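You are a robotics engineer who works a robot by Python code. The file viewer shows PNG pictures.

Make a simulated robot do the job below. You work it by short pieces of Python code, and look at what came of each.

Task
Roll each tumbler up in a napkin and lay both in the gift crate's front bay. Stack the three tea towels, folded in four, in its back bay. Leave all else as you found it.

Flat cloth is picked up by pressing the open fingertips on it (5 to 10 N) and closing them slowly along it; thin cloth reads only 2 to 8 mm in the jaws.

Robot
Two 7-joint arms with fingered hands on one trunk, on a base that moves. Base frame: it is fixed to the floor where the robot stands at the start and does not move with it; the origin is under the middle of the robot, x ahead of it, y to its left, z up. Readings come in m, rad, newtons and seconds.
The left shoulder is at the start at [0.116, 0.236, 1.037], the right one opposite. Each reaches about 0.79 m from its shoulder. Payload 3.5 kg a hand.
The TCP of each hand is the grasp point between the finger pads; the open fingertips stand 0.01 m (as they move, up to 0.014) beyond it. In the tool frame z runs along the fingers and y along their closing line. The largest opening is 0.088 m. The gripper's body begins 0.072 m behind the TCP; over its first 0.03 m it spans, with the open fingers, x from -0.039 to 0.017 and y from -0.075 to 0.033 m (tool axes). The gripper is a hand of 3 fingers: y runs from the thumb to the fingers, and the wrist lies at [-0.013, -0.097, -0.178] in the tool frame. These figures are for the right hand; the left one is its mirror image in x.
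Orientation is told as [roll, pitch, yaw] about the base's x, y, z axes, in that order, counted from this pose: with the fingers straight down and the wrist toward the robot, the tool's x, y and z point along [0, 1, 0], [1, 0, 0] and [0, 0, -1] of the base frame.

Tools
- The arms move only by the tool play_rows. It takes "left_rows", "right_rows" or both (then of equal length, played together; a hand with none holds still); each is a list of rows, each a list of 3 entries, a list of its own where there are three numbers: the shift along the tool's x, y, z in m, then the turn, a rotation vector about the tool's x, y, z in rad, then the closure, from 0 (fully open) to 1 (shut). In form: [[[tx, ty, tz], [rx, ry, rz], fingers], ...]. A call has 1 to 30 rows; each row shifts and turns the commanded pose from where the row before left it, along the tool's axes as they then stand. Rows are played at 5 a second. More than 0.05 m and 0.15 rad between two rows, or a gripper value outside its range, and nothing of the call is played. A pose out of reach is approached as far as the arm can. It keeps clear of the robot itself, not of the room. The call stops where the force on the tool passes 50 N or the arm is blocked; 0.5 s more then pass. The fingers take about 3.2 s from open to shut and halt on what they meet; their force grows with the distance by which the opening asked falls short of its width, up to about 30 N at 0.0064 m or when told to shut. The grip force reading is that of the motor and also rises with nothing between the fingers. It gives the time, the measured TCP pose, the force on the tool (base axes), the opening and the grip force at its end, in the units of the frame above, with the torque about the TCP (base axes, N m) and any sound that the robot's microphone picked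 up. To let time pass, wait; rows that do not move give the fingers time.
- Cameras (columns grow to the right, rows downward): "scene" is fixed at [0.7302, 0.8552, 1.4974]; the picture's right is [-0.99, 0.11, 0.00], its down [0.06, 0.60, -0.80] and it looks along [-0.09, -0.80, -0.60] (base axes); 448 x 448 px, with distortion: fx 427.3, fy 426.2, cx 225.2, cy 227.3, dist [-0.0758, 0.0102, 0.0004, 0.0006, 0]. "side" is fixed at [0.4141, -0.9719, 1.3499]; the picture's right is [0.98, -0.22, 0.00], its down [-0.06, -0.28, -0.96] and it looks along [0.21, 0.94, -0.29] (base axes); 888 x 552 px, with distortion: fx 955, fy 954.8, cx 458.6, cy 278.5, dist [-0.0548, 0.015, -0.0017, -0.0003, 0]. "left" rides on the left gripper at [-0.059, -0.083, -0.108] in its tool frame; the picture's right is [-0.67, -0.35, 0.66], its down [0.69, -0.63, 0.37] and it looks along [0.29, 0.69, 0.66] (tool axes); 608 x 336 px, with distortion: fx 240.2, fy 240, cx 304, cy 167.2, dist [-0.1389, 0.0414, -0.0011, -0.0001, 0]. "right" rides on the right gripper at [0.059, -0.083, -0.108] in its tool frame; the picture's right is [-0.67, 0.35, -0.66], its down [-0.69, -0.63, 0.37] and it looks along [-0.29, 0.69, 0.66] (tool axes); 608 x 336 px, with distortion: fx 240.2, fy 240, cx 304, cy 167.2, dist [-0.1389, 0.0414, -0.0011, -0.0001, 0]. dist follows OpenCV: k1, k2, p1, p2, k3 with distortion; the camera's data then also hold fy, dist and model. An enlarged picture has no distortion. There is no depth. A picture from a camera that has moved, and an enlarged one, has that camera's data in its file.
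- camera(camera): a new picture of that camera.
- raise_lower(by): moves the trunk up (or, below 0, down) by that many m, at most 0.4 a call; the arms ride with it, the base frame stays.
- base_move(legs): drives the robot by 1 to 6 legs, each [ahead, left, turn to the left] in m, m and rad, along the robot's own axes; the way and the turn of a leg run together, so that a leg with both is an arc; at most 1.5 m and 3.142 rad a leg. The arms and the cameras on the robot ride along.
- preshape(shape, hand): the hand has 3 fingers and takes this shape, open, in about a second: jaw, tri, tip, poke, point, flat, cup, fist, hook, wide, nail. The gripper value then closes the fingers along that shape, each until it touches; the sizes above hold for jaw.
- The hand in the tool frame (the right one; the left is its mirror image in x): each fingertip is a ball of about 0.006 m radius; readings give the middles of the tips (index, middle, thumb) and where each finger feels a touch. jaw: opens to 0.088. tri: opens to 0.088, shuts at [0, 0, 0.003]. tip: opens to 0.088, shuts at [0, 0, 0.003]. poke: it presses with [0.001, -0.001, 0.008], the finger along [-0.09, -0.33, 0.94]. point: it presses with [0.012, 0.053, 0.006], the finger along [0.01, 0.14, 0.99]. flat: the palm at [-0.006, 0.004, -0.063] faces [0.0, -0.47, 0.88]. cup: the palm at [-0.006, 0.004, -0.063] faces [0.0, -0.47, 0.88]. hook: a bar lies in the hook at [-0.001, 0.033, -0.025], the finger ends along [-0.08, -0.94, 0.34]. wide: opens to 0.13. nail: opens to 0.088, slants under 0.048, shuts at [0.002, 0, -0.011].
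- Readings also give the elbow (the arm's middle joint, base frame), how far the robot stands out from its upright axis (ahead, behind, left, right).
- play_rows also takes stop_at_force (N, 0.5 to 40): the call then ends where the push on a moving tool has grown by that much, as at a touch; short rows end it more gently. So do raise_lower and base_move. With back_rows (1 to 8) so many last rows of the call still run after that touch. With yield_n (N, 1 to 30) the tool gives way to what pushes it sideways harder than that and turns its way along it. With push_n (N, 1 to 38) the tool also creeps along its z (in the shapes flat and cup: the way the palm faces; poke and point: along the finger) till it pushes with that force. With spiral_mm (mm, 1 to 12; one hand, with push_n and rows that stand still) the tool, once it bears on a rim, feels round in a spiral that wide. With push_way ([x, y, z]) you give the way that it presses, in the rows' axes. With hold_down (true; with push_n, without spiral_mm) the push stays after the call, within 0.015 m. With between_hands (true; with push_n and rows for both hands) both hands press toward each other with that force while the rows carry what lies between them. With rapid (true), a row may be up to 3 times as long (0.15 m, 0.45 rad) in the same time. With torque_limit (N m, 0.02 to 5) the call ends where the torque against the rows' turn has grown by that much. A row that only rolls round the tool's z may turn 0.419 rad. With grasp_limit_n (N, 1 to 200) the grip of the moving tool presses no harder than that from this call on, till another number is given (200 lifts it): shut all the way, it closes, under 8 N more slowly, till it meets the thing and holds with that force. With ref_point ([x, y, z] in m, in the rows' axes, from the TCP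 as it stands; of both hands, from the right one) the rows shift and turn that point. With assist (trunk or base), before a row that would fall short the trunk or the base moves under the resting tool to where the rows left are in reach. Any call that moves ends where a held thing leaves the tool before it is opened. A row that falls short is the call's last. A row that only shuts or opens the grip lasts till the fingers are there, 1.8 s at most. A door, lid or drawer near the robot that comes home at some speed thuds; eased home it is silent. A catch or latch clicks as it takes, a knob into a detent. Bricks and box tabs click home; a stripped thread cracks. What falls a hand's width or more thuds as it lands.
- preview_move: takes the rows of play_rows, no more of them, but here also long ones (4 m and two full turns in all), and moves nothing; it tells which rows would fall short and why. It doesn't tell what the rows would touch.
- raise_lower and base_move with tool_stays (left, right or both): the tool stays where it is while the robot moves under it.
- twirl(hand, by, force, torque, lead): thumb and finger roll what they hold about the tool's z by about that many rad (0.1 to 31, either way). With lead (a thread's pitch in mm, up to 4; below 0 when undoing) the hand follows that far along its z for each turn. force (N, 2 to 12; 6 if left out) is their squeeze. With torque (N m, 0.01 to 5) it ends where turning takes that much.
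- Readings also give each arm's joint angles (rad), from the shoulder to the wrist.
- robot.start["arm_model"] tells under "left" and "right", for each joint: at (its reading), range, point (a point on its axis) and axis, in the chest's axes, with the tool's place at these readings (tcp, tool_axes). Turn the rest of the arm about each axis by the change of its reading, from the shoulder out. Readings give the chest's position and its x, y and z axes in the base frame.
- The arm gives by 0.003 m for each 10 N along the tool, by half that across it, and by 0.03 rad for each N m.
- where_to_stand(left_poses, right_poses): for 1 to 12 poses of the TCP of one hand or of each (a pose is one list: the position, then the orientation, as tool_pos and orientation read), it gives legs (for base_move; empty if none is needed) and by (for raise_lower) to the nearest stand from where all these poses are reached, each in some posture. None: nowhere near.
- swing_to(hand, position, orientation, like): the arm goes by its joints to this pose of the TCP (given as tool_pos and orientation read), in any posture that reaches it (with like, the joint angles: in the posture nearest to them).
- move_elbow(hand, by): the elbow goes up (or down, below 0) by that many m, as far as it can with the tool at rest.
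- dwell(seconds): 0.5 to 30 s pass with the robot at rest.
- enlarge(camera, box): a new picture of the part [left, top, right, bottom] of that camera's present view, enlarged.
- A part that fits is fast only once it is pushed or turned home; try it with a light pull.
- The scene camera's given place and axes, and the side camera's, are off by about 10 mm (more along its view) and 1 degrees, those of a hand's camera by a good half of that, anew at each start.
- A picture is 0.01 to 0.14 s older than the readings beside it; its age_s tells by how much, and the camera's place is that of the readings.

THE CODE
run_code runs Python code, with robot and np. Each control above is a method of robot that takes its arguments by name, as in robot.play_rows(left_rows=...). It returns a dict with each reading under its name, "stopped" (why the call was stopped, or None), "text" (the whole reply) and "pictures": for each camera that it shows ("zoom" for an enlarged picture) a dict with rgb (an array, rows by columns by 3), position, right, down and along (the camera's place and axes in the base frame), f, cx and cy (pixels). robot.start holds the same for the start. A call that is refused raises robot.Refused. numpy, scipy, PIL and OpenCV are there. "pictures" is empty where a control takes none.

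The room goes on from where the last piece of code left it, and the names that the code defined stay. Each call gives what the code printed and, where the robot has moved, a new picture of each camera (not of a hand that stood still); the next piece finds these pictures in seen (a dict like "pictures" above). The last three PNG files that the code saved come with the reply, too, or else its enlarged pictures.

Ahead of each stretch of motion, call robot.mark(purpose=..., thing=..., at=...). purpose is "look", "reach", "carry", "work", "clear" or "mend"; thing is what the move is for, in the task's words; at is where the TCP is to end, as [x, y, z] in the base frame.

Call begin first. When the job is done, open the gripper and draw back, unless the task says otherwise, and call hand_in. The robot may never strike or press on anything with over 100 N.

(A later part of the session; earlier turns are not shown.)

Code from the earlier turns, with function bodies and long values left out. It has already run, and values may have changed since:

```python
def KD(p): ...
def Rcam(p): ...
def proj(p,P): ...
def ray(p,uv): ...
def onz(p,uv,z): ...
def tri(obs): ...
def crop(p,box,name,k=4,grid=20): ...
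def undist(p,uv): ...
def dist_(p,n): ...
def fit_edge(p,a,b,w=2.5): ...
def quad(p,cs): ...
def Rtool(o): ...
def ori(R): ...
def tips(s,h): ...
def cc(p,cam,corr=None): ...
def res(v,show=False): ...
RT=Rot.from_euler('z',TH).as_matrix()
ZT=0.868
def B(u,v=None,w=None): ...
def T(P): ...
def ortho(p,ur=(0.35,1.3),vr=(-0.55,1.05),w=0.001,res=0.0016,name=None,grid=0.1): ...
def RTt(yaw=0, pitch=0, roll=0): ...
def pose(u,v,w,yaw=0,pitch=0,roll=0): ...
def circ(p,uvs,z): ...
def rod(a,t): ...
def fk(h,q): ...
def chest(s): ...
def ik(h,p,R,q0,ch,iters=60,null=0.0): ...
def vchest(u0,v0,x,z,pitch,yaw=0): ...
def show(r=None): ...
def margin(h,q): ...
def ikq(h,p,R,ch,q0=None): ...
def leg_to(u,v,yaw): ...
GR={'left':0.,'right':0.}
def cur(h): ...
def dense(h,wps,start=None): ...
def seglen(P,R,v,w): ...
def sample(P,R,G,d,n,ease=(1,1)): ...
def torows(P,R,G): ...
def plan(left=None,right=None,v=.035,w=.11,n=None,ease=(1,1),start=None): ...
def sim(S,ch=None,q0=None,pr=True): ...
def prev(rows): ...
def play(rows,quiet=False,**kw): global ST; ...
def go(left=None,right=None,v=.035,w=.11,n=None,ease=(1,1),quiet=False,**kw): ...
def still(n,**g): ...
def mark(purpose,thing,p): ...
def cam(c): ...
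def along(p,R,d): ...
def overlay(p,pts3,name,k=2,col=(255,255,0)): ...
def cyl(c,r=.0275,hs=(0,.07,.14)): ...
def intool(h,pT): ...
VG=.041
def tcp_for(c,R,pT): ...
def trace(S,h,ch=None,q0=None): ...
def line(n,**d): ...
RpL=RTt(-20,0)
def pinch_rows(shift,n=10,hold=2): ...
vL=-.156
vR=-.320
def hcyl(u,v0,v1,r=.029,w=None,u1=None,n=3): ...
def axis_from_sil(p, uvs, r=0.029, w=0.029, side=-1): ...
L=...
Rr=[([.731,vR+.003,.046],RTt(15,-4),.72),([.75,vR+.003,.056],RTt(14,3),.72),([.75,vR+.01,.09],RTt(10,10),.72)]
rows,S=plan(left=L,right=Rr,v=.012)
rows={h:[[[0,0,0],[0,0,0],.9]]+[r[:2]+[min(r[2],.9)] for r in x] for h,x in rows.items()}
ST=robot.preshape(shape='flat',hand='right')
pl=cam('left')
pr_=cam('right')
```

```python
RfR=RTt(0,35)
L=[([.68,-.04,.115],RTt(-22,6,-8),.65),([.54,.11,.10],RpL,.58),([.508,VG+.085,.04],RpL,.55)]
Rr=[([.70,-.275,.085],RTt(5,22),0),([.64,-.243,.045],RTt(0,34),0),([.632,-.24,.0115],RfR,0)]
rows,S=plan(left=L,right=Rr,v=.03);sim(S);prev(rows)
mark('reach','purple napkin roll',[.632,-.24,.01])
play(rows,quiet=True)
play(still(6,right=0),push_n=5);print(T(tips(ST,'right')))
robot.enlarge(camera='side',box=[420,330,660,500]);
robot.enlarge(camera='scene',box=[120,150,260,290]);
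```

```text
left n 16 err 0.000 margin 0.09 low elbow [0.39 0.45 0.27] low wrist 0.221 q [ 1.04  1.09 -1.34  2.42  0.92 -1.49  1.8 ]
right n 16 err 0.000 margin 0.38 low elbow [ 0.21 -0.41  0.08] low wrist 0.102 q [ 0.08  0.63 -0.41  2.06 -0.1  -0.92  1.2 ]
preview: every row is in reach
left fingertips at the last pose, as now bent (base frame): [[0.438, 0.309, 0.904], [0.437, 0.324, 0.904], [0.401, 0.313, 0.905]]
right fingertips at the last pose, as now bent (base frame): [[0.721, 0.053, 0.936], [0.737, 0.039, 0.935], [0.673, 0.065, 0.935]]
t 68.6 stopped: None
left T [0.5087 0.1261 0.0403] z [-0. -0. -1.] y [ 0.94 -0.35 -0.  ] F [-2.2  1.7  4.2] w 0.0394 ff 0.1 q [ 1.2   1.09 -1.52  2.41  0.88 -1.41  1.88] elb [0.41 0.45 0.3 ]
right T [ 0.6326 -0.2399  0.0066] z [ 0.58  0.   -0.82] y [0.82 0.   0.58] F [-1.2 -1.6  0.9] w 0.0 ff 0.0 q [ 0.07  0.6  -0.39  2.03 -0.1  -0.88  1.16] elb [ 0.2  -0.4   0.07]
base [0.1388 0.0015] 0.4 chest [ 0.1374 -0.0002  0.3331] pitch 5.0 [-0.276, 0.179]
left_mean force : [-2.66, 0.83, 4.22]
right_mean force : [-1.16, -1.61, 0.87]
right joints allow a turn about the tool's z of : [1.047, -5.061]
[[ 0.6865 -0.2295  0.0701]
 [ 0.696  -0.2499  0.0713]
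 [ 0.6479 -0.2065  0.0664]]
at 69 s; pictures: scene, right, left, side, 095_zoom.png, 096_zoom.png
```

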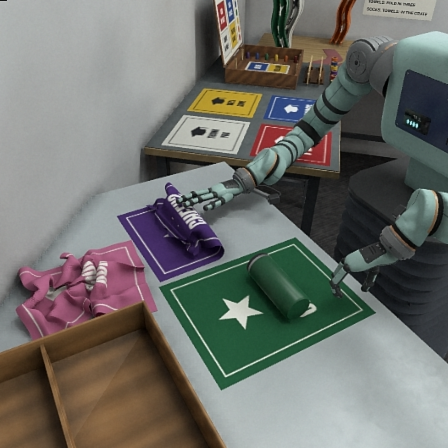

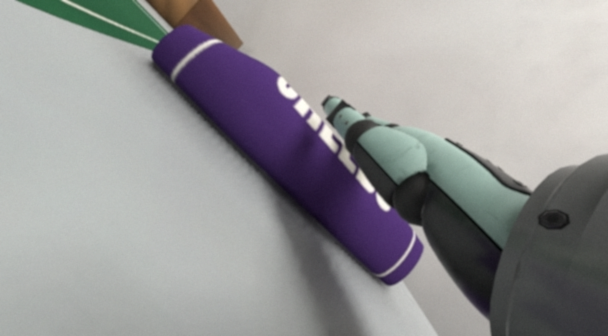

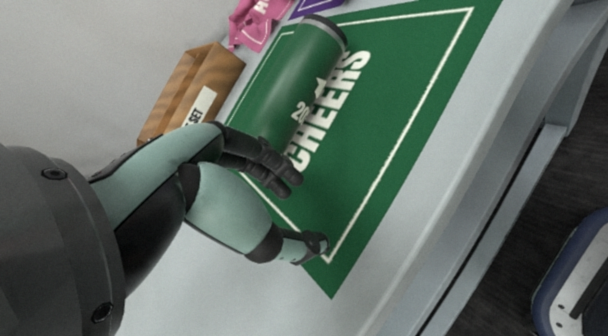

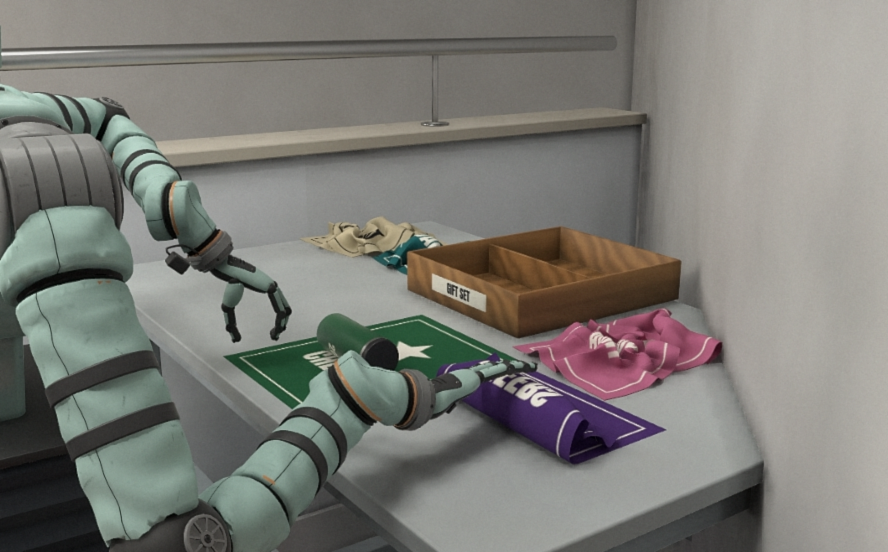

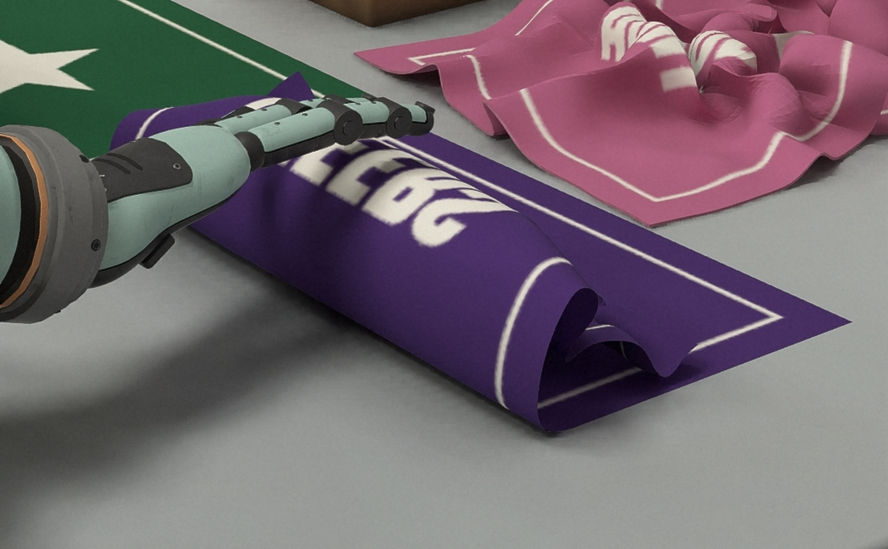

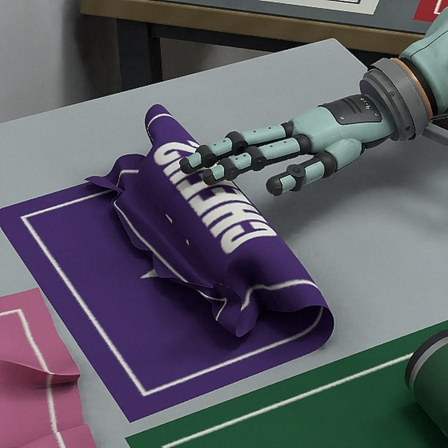

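```python
RfR=RTt(0,29)
mark('work','roll the purple tumbler in its napkin',[.72,-.24,.007])
rows,S=plan(right=[([.628,-.24,.006],RfR,0)],n=2,ease=(0,0)); rows['right']+=still(4,right=0)['right']
play(rows,push_n=5);print(T(tips(ST,'right')))
play(line(10,right=[.10,0,0]),push_n=5);print(T(tips(ST,'right')),ST.get('right_touch'))
robot.enlarge(camera='side',box=[440,330,680,500]);
robot.enlarge(camera='scene',box=[110,150,250,290]);
```

```text
t 70.5 stopped: None
left T [0.5084 0.1262 0.0404] z [-0. -0. -1.] y [ 0.94 -0.35 -0.  ] F [-2.   1.8  4.2] w 0.0394 ff 0.0 q [ 1.2   1.09 -1.52  2.41  0.88 -1.41  1.88] elb [0.41 0.45 0.3 ]
right T [ 0.6281 -0.2397  0.0016] z [ 0.49 -0.   -0.87] y [0.87 0.   0.49] F [-0.3  0.2  1.8] w 0.0 ff 0.0 q [ 0.11  0.63 -0.4   2.05  0.06 -1.    1.13] elb [ 0.21 -0.41  0.08]
base [0.1388 0.0015] 0.4 chest [ 0.137  -0.      0.3331] pitch 5.0 [-0.276, 0.179]
left_mean force : [-2.68, 0.84, 4.22]
right_mean force : [0.0, -0.4, 1.97]
right_touch : [[0.0104, 0.0784, -0.0184], None, None]
right joints allow a turn about the tool's z of : [1.047, -5.236]
[[ 0.6881 -0.2284  0.0614]
 [ 0.6976 -0.2494  0.0599]
 [ 0.6492 -0.2059  0.0594]]
t 73.0 stopped: None
left T [0.5087 0.127  0.0402] z [-0. -0. -1.] y [ 0.94 -0.35 -0.  ] F [-2.  1.  3.] w 0.0394 ff 0.1 q [ 1.2   1.09 -1.52  2.4   0.88 -1.4   1.88] elb [0.41 0.45 0.3 ]
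right T [ 0.7285 -0.2386  0.006 ] z [ 0.49  0.   -0.87] y [0.87 0.   0.49] F [-1.7 -0.7 11.8] w 0.0 ff 0.1 q [ 0.4   0.58 -0.41  1.7   0.15 -0.89  1.05] elb [ 0.3  -0.38  0.09]
base [0.1388 0.0015] 0.4 chest [0.1364 0.0008 0.3332] pitch 4.9 [-0.276, 0.179]
right_touch : [None, None, [0.0218, 0.0206, -0.051]]
right joints allow a turn about the tool's z of : [1.396, -5.411]
[[ 0.788  -0.2291  0.06  ]
 [ 0.7979 -0.2486  0.0642]
 [ 0.7508 -0.2058  0.0633]] [None, None, [0.0218, 0.0206, -0.051]]
at 73 s; pictures: scene, right, side, 100_zoom.png, 101_zoom.png
```

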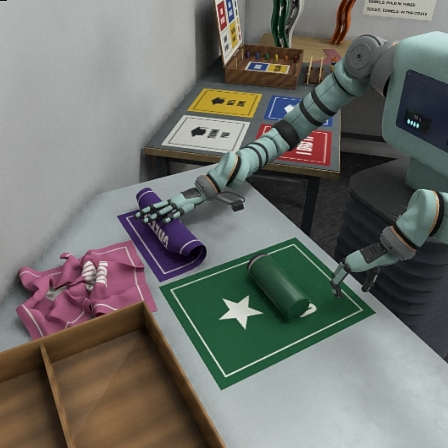

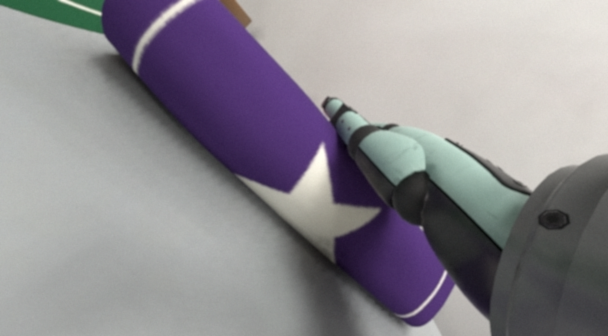

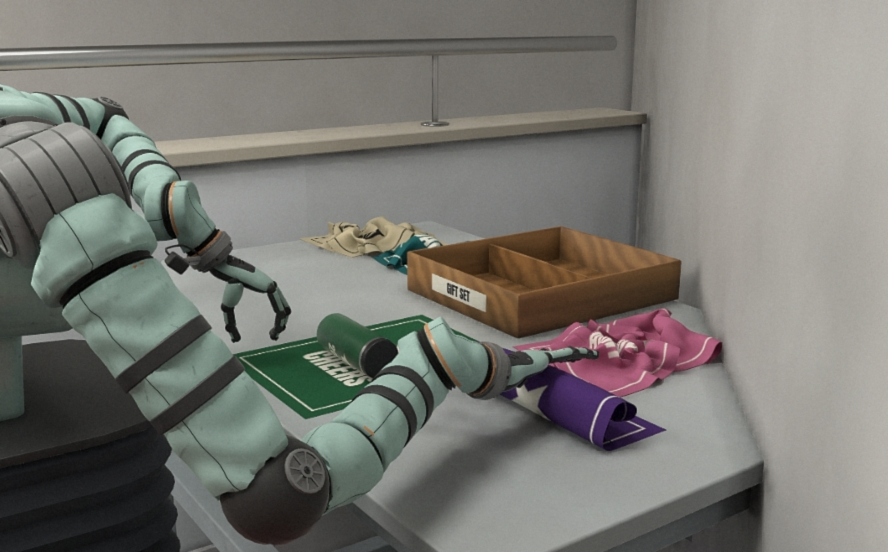

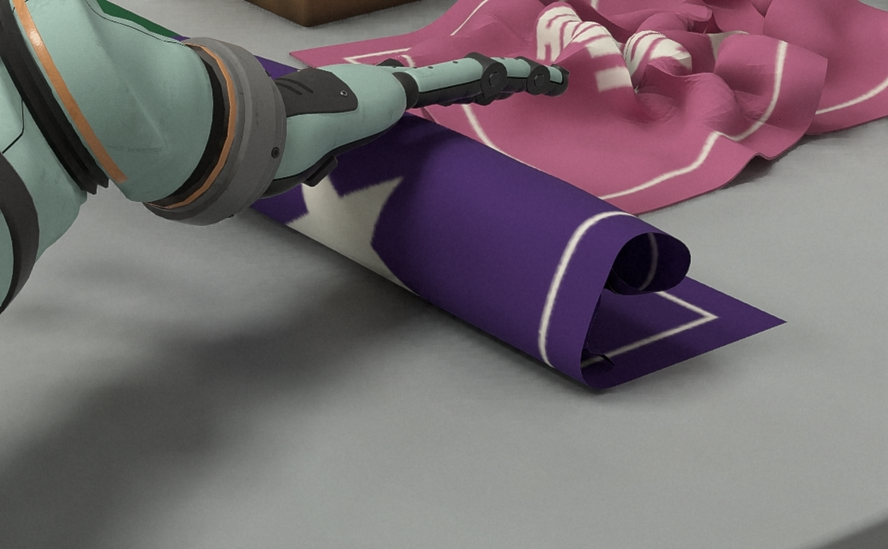

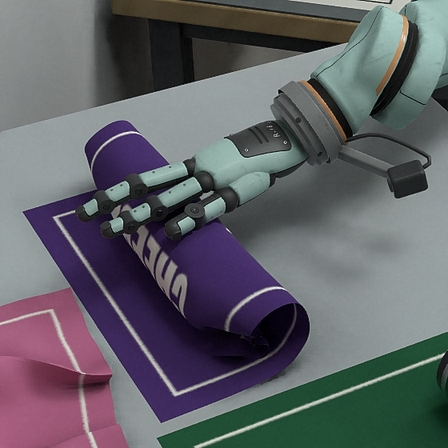

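```python
sd=cam('side');sc=cam('scene');pr_=cam('right')
print(axis_from_sil(pr_,[(165,108),(240,183),(330,262)],r=.031,w=.031))
zc=cc(robot.enlarge(camera='scene',box=[110,150,250,290])['pictures']['zoom'],'scene')
print(axis_from_sil(zc,[(112,220),(150,270),(180,312)],r=.031,w=.031,side=1),axis_from_sil(zc,[(160,152),(235,238),(270,277)],r=.031,w=.031,side=-1))
print(T(onz(zc,[(21,211),(162,421)],ZT+.001)))
```

```text
[[ 0.7313 -0.1431]
 [ 0.7265 -0.1967]
 [ 0.7258 -0.2703]]
[[ 0.7355 -0.292 ]
 [ 0.733  -0.2244]
 [ 0.7322 -0.1727]] [[ 0.7392 -0.3231]
 [ 0.7341 -0.1994]
 [ 0.7315 -0.1493]]
[[ 0.8141 -0.3592  0.001 ]
 [ 0.8055 -0.1001  0.001 ]]
at 75 s; pictures: 106_zoom.png
```

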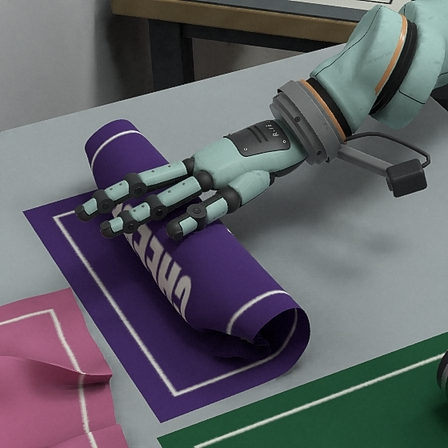

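```python
mark('work','roll the purple tumbler in its napkin',[.85,-.24,.014])
R=cur('right')[1]
dz=[.0005,.0005,0,0,0,0,.0005,.001,.0015,.002,.002,.002]
rows={'right':[[(R.T@RT@np.array([.01,0,z])).tolist(),[0,0,0],0.] for z in dz]}
play(rows,push_n=5);print(T(tips(ST,'right')),ST.get('right_touch'))
robot.enlarge(camera='side',box=[480,320,720,490]);
zc=cc(robot.enlarge(camera='scene',box=[90,150,230,290])['pictures']['zoom'],'scene')
```

```text
t 77.4 stopped: None
left T [0.5093 0.1265 0.0402] z [-0. -0. -1.] y [ 0.94 -0.35 -0.  ] F [-1.6  0.4  2.6] w 0.0394 ff 0.1 q [ 1.2   1.09 -1.52  2.41  0.88 -1.41  1.88] elb [0.41 0.45 0.3 ]
right T [ 0.8486 -0.2401  0.0076] z [ 0.49 -0.   -0.87] y [0.87 0.   0.49] F [-1.4  0.2  1. ] w 0.0 ff 0.0 q [ 0.77  0.49 -0.48  1.1   0.19 -0.63  0.92] elb [ 0.4  -0.34  0.14]
base [0.1388 0.0015] 0.4 chest [0.1387 0.0001 0.3331] pitch 5.1 [-0.276, 0.179]
right joints allow a turn about the tool's z of : [1.571, -0.524]
[[ 0.9078 -0.2311  0.0585]
 [ 0.9184 -0.2498  0.0654]
 [ 0.8708 -0.2061  0.064 ]] None
at 78 s; pictures: scene, right, side, 108_zoom.png, 109_zoom.png
```

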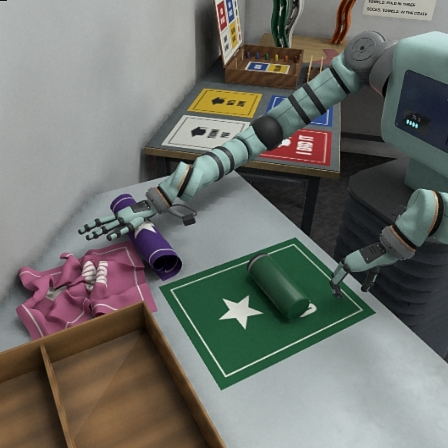

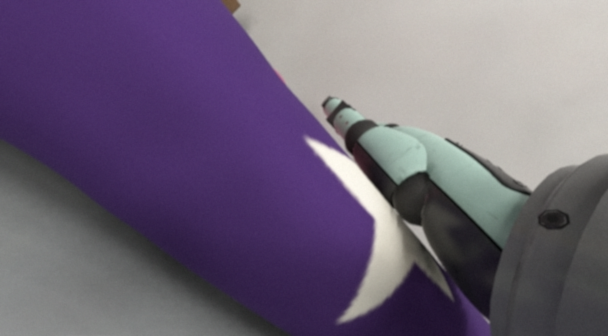

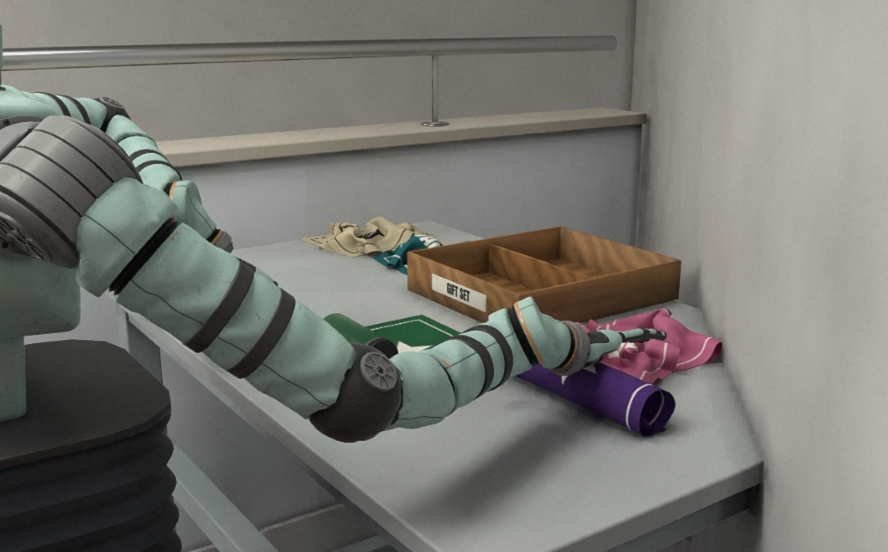

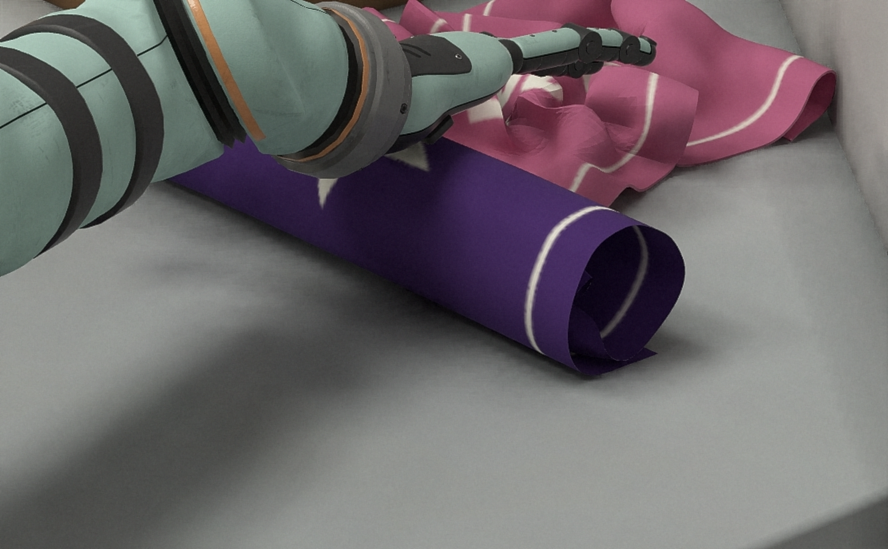

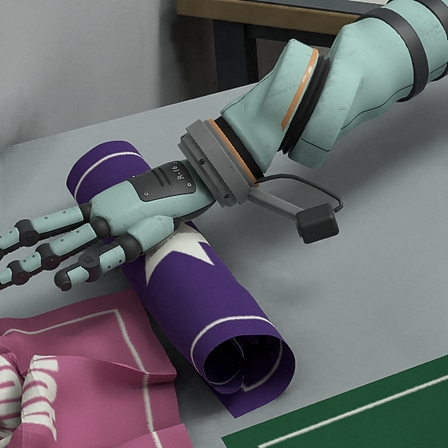

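```python
R=cur('right')[1]
rows={'right':[[(R.T@RT@np.array([x,0,z])).tolist(),[0,0,0],0.] for x,z in[(.004,-.001),(.008,0),(.009,.001),(.008,.001),(.005,.001)]]}
play(rows,push_n=5);print(ST.get('right_touch'))
mark('clear','purple napkin roll',[.80,-.2,.08])
go(right=[([.879,-.24,.035],RTt(0,28),0),([.80,-.2,.085],RTt(6,18),0)],v=.025,ease=(1,0));
robot.enlarge(camera='side',box=[480,320,720,490]);
zc=cc(robot.enlarge(camera='scene',box=[90,150,230,290])['pictures']['zoom'],'scene')
```

```text
t 79.1 stopped: None
left T [0.5092 0.1265 0.0402] z [-0. -0. -1.] y [ 0.94 -0.35 -0.  ] F [-1.6  0.4  2.6] w 0.0394 ff 0.0 q [ 1.2   1.09 -1.52  2.41  0.88 -1.41  1.88] elb [0.41 0.45 0.3 ]
right T [ 0.8829 -0.2398  0.005 ] z [ 0.49 -0.   -0.87] y [0.87 0.01 0.49] F [-0.6 -0.4  1.1] w 0.0 ff 0.0 q [ 0.92  0.44 -0.52  0.81  0.18 -0.47  0.87] elb [ 0.43 -0.31  0.17]
base [0.1388 0.0015] 0.4 chest [0.1387 0.0002 0.3331] pitch 5.1 [-0.276, 0.179]
right joints allow a turn about the tool's z of : [1.047, -0.175]
None
t 80.9 stopped: None
left T [0.5089 0.1264 0.0403] z [-0. -0. -1.] y [ 0.94 -0.35 -0.  ] F [-1.6  0.5  2.8] w 0.0394 ff 0.1 q [ 1.2   1.09 -1.52  2.41  0.88 -1.41  1.88] elb [0.41 0.45 0.3 ]
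right T [ 0.7993 -0.1997  0.0855] z [ 0.31  0.03 -0.95] y [0.95 0.1  0.31] F [-0.  -0.9  0.4] w 0.0 ff 0.1 q [ 0.81  0.6  -0.48  1.47  0.71 -1.18  0.88] elb [ 0.41 -0.37  0.17]
base [0.1388 0.0015] 0.4 chest [ 0.1381 -0.0001  0.3331] pitch 5.0 [-0.277, 0.178]
right joints allow a turn about the tool's z of : [1.92, -1.571]
at 81 s; pictures: scene, right, side, 113_zoom.png, 114_zoom.png
```

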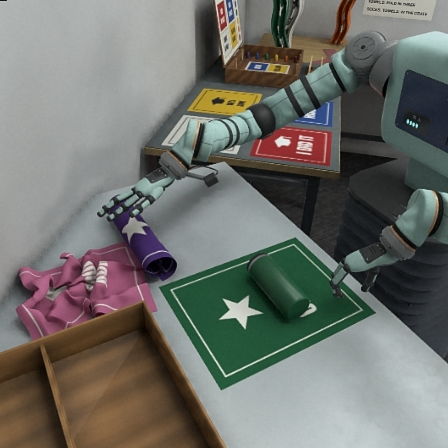

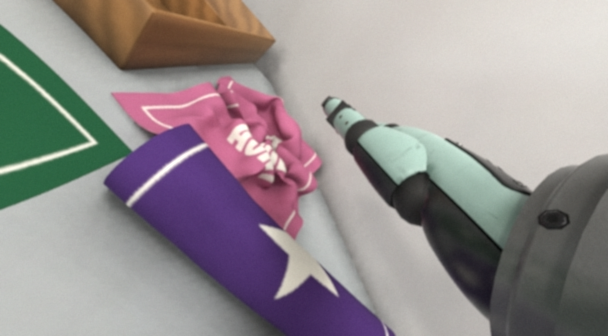

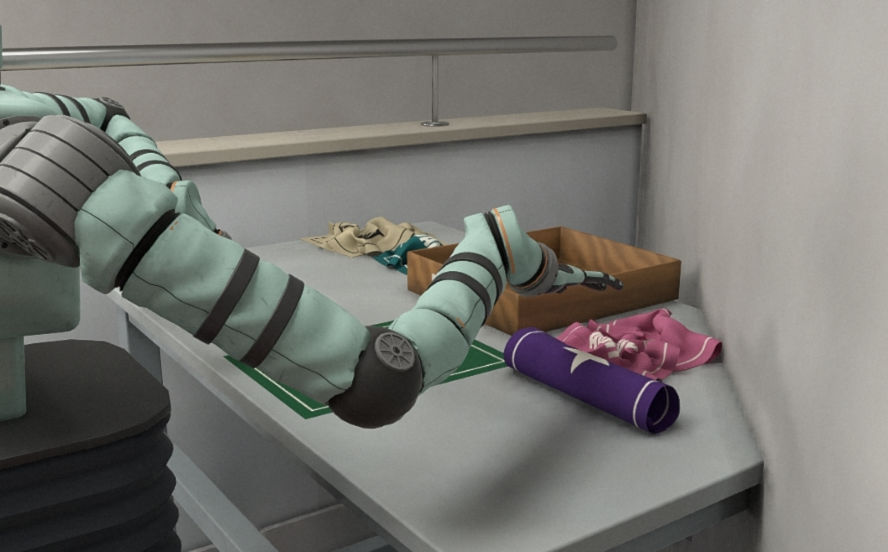

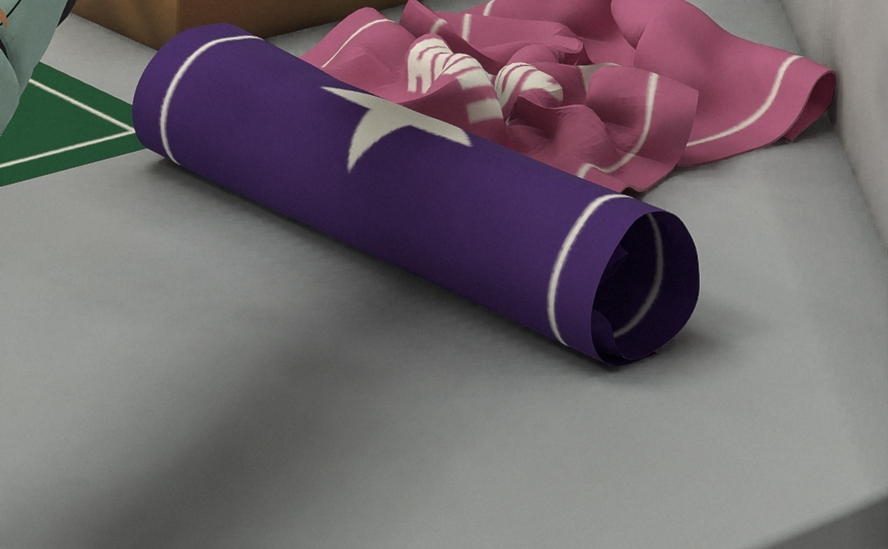

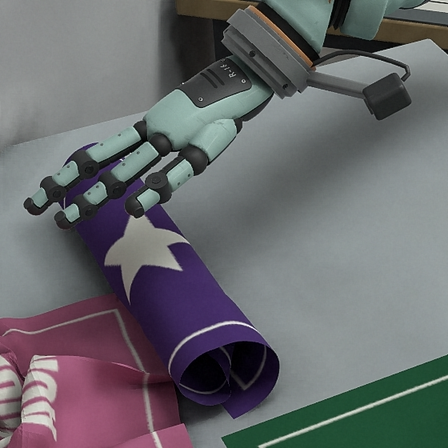

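```python
mark('reach','green napkin',[.508,VG-.085,.011])
ST=robot.preshape(shape='jaw',hand='right');GR['right']=0.
RpL=RTt(-15,0);RpR=RTt(15,0)
L=[([.5085,VG+.085,.036],RpL,.55),([.5085,VG+.085,.028],RpL,.55),([.5085,VG+.085,.0115],RpL,.55)]
Rr=[([.66,-.12,.105],RTt(11,6),.3),([.52,VG-.09,.05],RpR,.53),([.5085,VG-.085,.0115],RpR,.55)]
rows,S=plan(left=L,right=Rr,v=.03);sim(S);prev(rows)
play(rows,quiet=True)
play(still(7,left=.55,right=.55),push_n=8)
for h in GR: print(h,T(tips(ST,h)))
```

```text
left n 15 err 0.000 margin 0.10 low elbow [0.38 0.45 0.23] low wrist 0.192 q [ 0.9   1.   -1.29  2.36  0.85 -1.59  1.86]
right n 15 err 0.000 margin 0.25 low elbow [ 0.36 -0.35  0.11] low wrist 0.192 q [ 0.63  0.54 -0.98  2.23  0.88 -2.    1.71]
preview: every row is in reach
left fingertips at the last pose, as now bent (base frame): [[0.445, 0.311, 0.877], [0.444, 0.326, 0.877], [0.394, 0.309, 0.878]]
right fingertips at the last pose, as now bent (base frame): [[0.52, 0.19, 0.876], [0.531, 0.182, 0.876], [0.447, 0.138, 0.876]]
t 87.1 stopped: None
left T [0.5079 0.126  0.0103] z [ 0.01 -0.   -1.  ] y [ 0.97 -0.26  0.01] F [ 0.  -1.2  6.1] w 0.0394 ff 0.0 q [ 1.12  1.02 -1.53  2.36  0.8  -1.49  2.  ] elb [0.41 0.44 0.27]
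right T [ 0.5083 -0.0426  0.0103] z [ 0.  0. -1.] y [0.97 0.26 0.  ] F [ 0.9 -0.9  7.8] w 0.0391 ff 0.1 q [ 0.52  0.45 -0.88  2.22  0.81 -2.02  1.58] elb [ 0.33 -0.34  0.08]
base [0.1389 0.0014] 0.4 chest [0.1365 0.0002 0.3328] pitch 5.0 [-0.277, 0.178]
left_mean force : [-0.08, -1.08, 6.28]
right_mean force : [0.61, -0.62, 7.15]
left joints allow a turn about the tool's z of : [1.047, -0.698]
right joints allow a turn about the tool's z of : [0.873, -5.411]
left [[0.5318 0.1143 0.0074]
 [0.5345 0.1286 0.0071]
 [0.4816 0.1332 0.008 ]]
right [[ 0.5317 -0.0313  0.0067]
 [ 0.5358 -0.0444  0.0076]
 [ 0.4835 -0.0484  0.0076]]
at 87 s; pictures: scene, right, left, side
```

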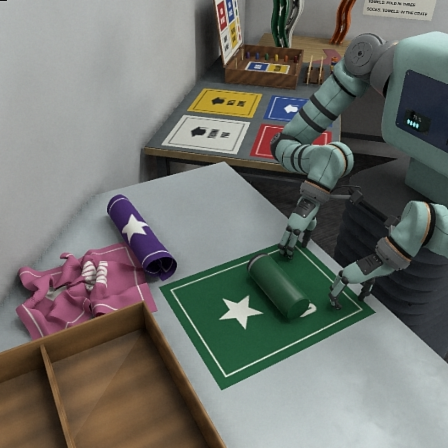

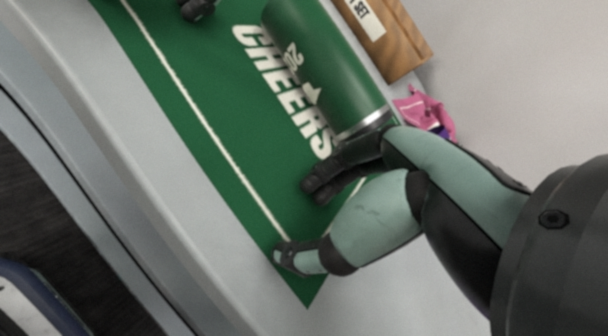

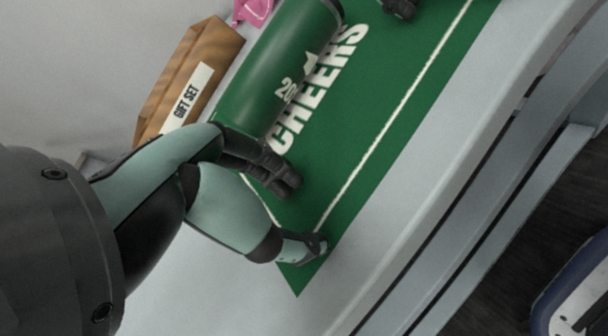

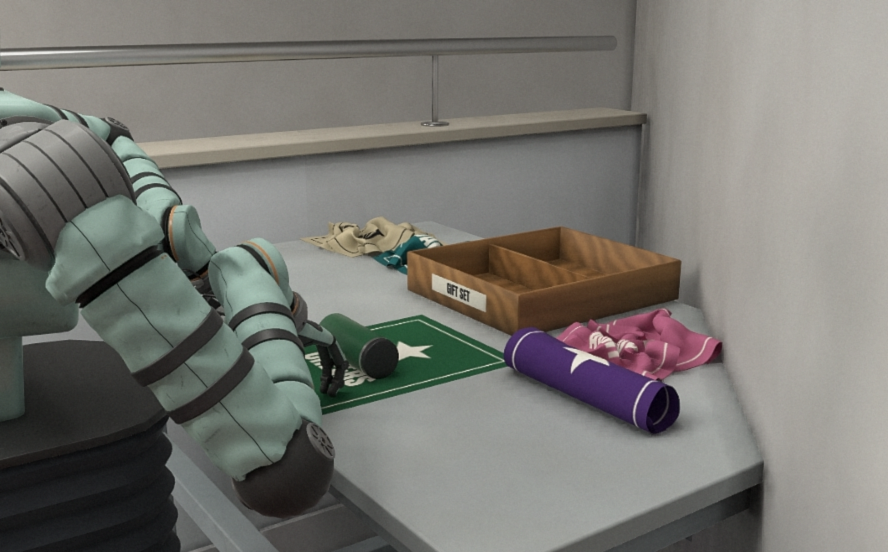

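```python
mark('work','green napkin',[.514,VG-.083,.01])
play(pinch_rows({'left':.006,'right':.006},n=11),push_n=8.5);
for h in GR: print(h,T(tips(ST,h)))
zc=cc(robot.enlarge(camera='scene',box=[230,210,390,340])['pictures']['zoom'],'scene')
```

```text
t 93.4 stopped: None
left T [0.5132 0.1253 0.0099] z [ 0. -0. -1.] y [ 0.97 -0.26  0.  ] F [-3.9  0.1 10.1] w 0.0029 ff 30.1 q [ 1.12  1.02 -1.52  2.33  0.81 -1.48  1.98] elb [0.41 0.44 0.27]
right T [ 0.5134 -0.0407  0.0089] z [ 0. -0. -1.] y [0.97 0.26 0.  ] F [-2.1 -0.4 10.4] w 0.0026 ff 30.0 q [ 0.54  0.44 -0.88  2.19  0.81 -2.01  1.57] elb [ 0.34 -0.33  0.09]
base [0.1388 0.0015] 0.4 chest [0.1352 0.0007 0.3329] pitch 4.9 [-0.277, 0.178]
left_mean force : [-2.48, -0.17, 9.8]
right_mean force : [-1.4, -0.78, 9.32]
left joints allow a turn about the tool's z of : [1.047, -0.698]
right joints allow a turn about the tool's z of : [0.873, -5.411]
left [[0.5198 0.1187 0.007 ]
 [0.5183 0.1325 0.0095]
 [0.5093 0.1248 0.0087]]
right [[ 0.51   -0.0365  0.01  ]
 [ 0.5235 -0.0485  0.0076]
 [ 0.5184 -0.0405  0.012 ]]
at 94 s; pictures: scene, right, left, side, 122_zoom.png
```

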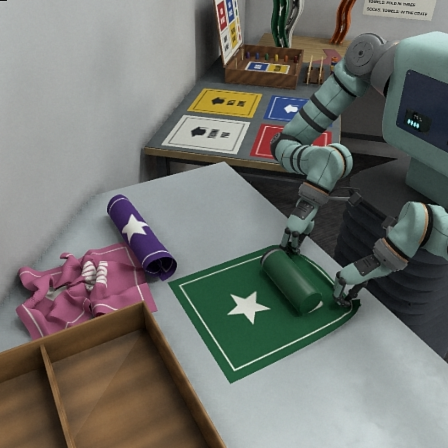

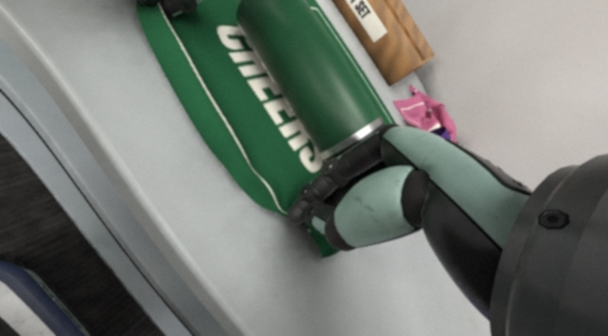

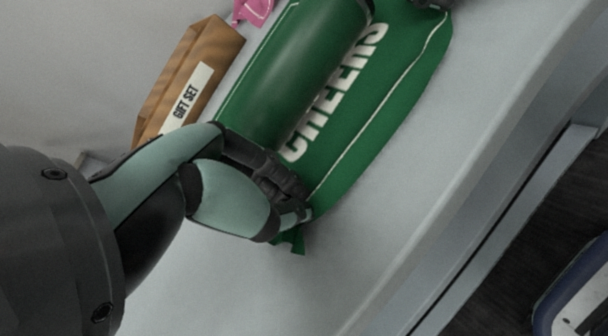

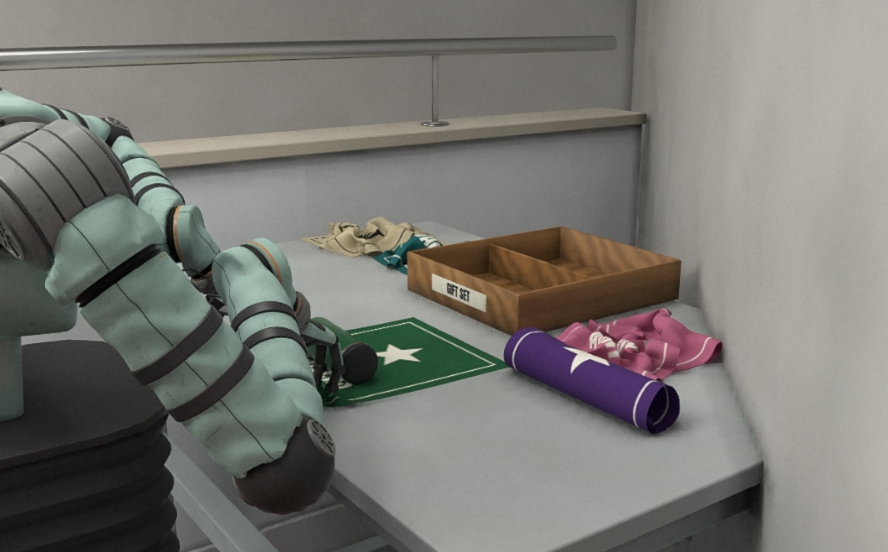

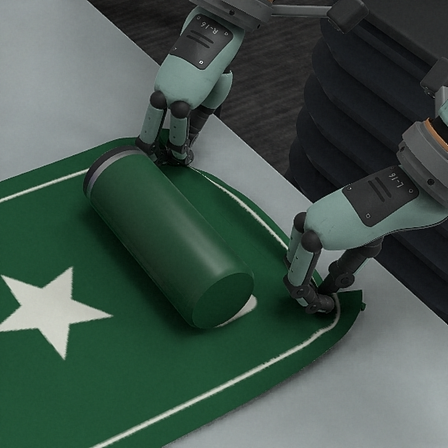

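```python
print(axis_from_sil(zc,[(92,207),(150,272),(185,315)],r=.0275,w=.029,side=1),axis_from_sil(zc,[(150,160),(215,232),(245,267)],r=.0275,w=.029,side=-1))
sc=cam('scene');ortho(sc,ur=(.42,.88),vr=(-.42,.25),res=.0008,grid=.05,name='a.png')
vL=.124;vR=-.042
def flap(v,y): return [([.520,v,.033],RTt(y,0)),([.542,v,.059],RTt(y,-3)),([.58,v,.077],RTt(y,-7)),([.625,v,.079],RTt(y,-11)),([.668,v,.066],RTt(y,-12)),([.699,v,.047],RTt(y,-6))]
rows,S=plan(left=flap(vL,-15),right=flap(vR,15),v=.013);sim(S);prev(rows)
```

```text
[[ 0.5863 -0.021 ]
 [ 0.5866  0.0536]
 [ 0.5888  0.0972]] [[ 0.5858 -0.0162]
 [ 0.5901  0.0668]
 [ 0.593   0.1028]]
left n 20 err 0.000 margin 0.16 low elbow [0.4  0.44 0.27] low wrist 0.190 q [ 1.25  0.82 -1.26  1.59  1.31 -1.24  1.23]
right n 20 err 0.000 margin 0.30 low elbow [ 0.33 -0.33  0.09] low wrist 0.189 q [ 1.06  0.46 -0.85  1.47  1.15 -1.62  1.23]
preview: every row is in reach
left fingertips at the last pose, as now bent (base frame): [[0.604, 0.381, 0.908], [0.596, 0.395, 0.911], [0.594, 0.383, 0.911]]
right fingertips at the last pose, as now bent (base frame): [[0.656, 0.231, 0.913], [0.674, 0.23, 0.907], [0.667, 0.233, 0.913]]
at 95 s; pictures: scene, side, a.png
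```

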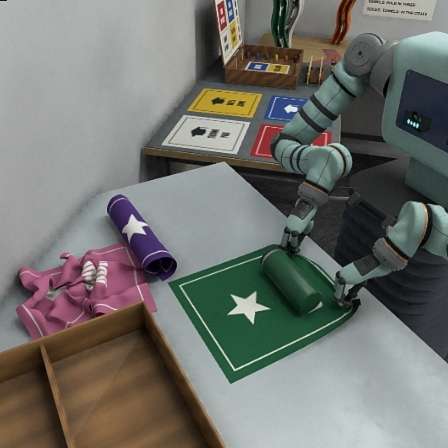

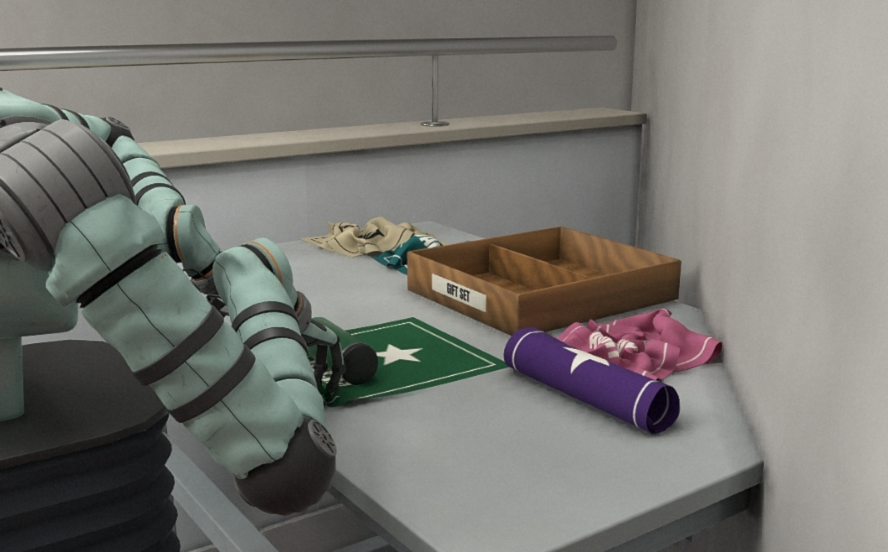

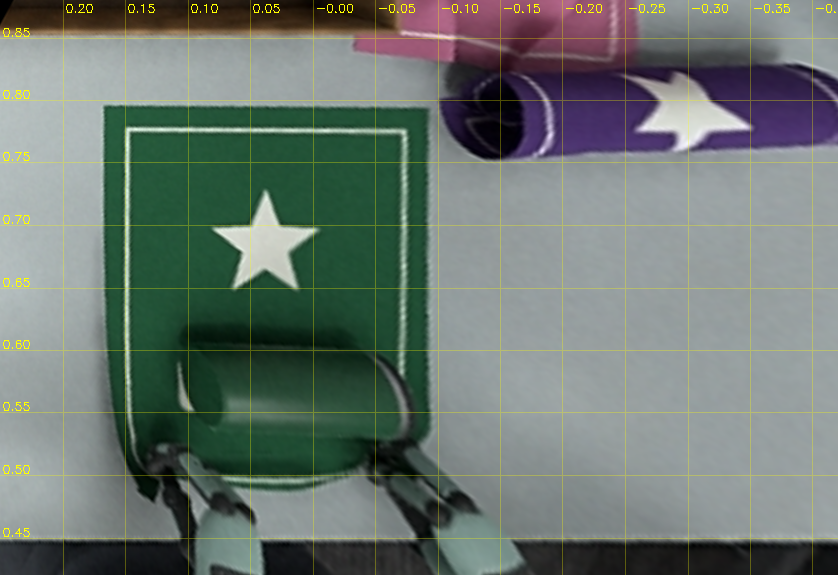

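```python
mark('work','green napkin over the tumbler',[.699,vR,.047])
play(rows)
pl=cam('left');pr_=cam('right')
robot.enlarge(camera='scene',box=[190,220,350,360]);
```

```text
t 100.2 stopped: None
left T [0.6995 0.1234 0.0435] z [-0.1   0.03 -0.99] y [ 0.96 -0.26 -0.1 ] F [-1.9 -1.7  2.8] w 0.0 ff 29.7 q [ 1.34  0.84 -1.4   1.6   1.31 -1.14  1.28] elb [0.46 0.38 0.31]
right T [ 0.7004 -0.0439  0.0428] z [-0.1  -0.03 -0.99] y [ 0.96  0.26 -0.1 ] F [-0.4  0.6  0.1] w 0.0023 ff 30.0 q [ 0.92  0.31 -0.61  1.48  1.   -1.76  1.11] elb [ 0.43 -0.27  0.15]
base [0.1388 0.0015] 0.4 chest [0.1393 0.0003 0.3328] pitch 5.1 [-0.277, 0.178]
left joints allow a turn about the tool's z of : [1.745, -1.92]
right joints allow a turn about the tool's z of : [1.571, -1.571]
at 100 s; pictures: scene, right, left, side, 130_zoom.png
```

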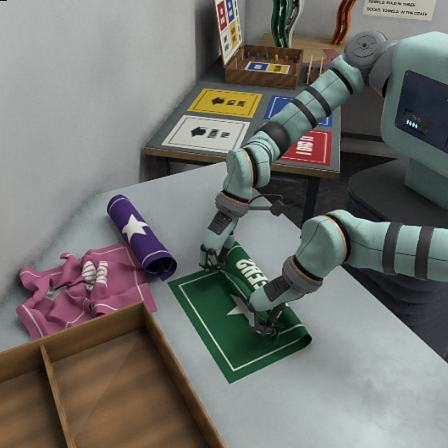

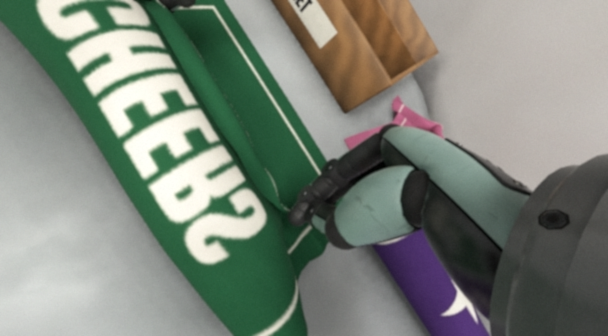

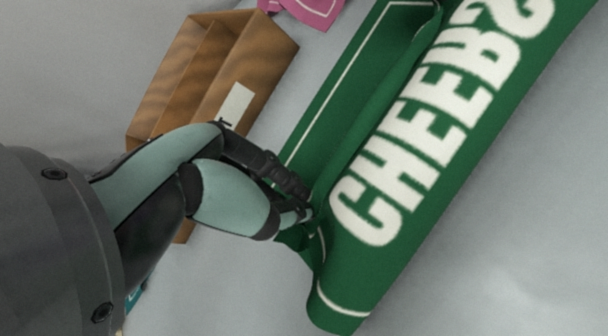

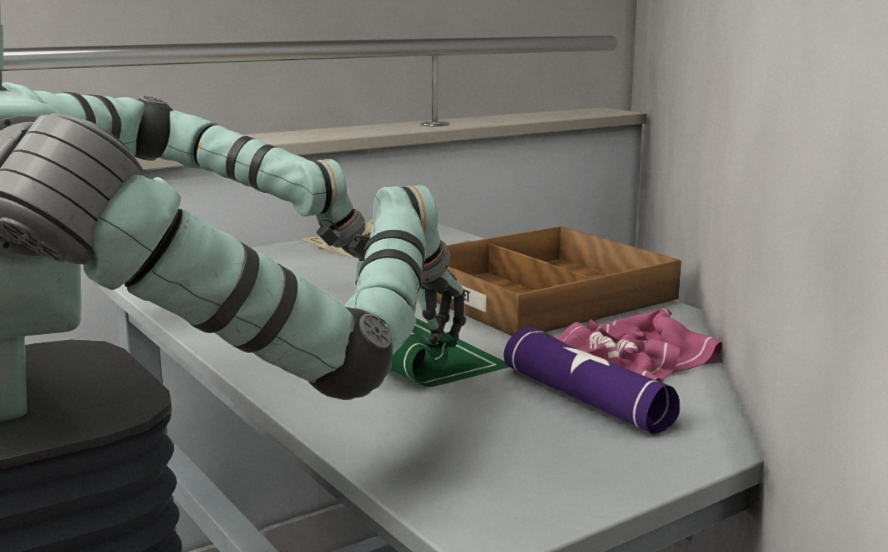

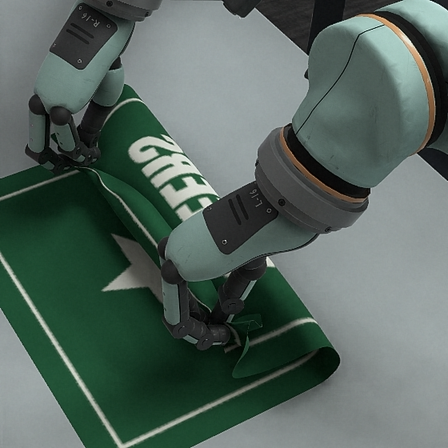

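```python
print(axis_from_sil(pr_,[(62,108),(120,200),(180,280)]),axis_from_sil(pl,[(530,90),(470,178),(400,275)]))
L=[([.710,vL-.003,.044],RTt(-15,-4),.72),([.729,vL-.003,.054],RTt(-14,3),.72),([.725,vL-.02,.09],RTt(-10,12),.72)]
Rr=[([.711,vR+.002,.044],RTt(15,-4),.72),([.73,vR+.002,.054],RTt(14,3),.72),([.735,vR-.03,.095],RTt(12,5),.72)]
rows,S=plan(left=L,right=Rr,v=.014)
rows={h:[[[0,0,0],[0,0,0],.9]]+[r[:2]+[min(r[2],.9)] for r in x] for h,x in rows.items()}
mark('clear','green napkin',[.725,vL-.02,.09])
play(rows,quiet=True)
mark('reach','green napkin roll',[.61,VG,.005])
ST=robot.preshape(shape='flat',hand='left');GR['left']=0.;show()
pl=cam('left');pr_=cam('right')
zc=cc(robot.enlarge(camera='scene',box=[190,220,350,360])['pictures']['zoom'],'scene')
```

```text
[[ 0.6604  0.0716]
 [ 0.6585  0.0192]
 [ 0.6586 -0.03  ]] [[ 0.6596 -0.0002]
 [ 0.6606  0.0541]
 [ 0.6608  0.1175]]
t 104.1 stopped: None
left T [0.7251 0.1034 0.0904] z [ 0.2  -0.04 -0.98] y [ 0.96 -0.17  0.21] F [-2.   0.2  1.1] w 0.0806 ff 0.0 q [ 1.29  0.85 -1.3   1.74  0.91 -1.21  1.61] elb [0.45 0.39 0.3 ]
right T [ 0.7349 -0.0716  0.0949] z [ 0.08  0.02 -1.  ] y [0.97 0.21 0.08] F [-0.9  0.  -0.7] w 0.022 ff 0.1 q [ 0.92  0.39 -0.55  1.56  0.91 -1.68  1.1 ] elb [ 0.43 -0.3   0.16]
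base [0.1388 0.0015] 0.4 chest [0.1393 0.0002 0.3328] pitch 5.1 [-0.277, 0.178]
at 104 s; pictures: scene, right, left, side, 136_zoom.png
```

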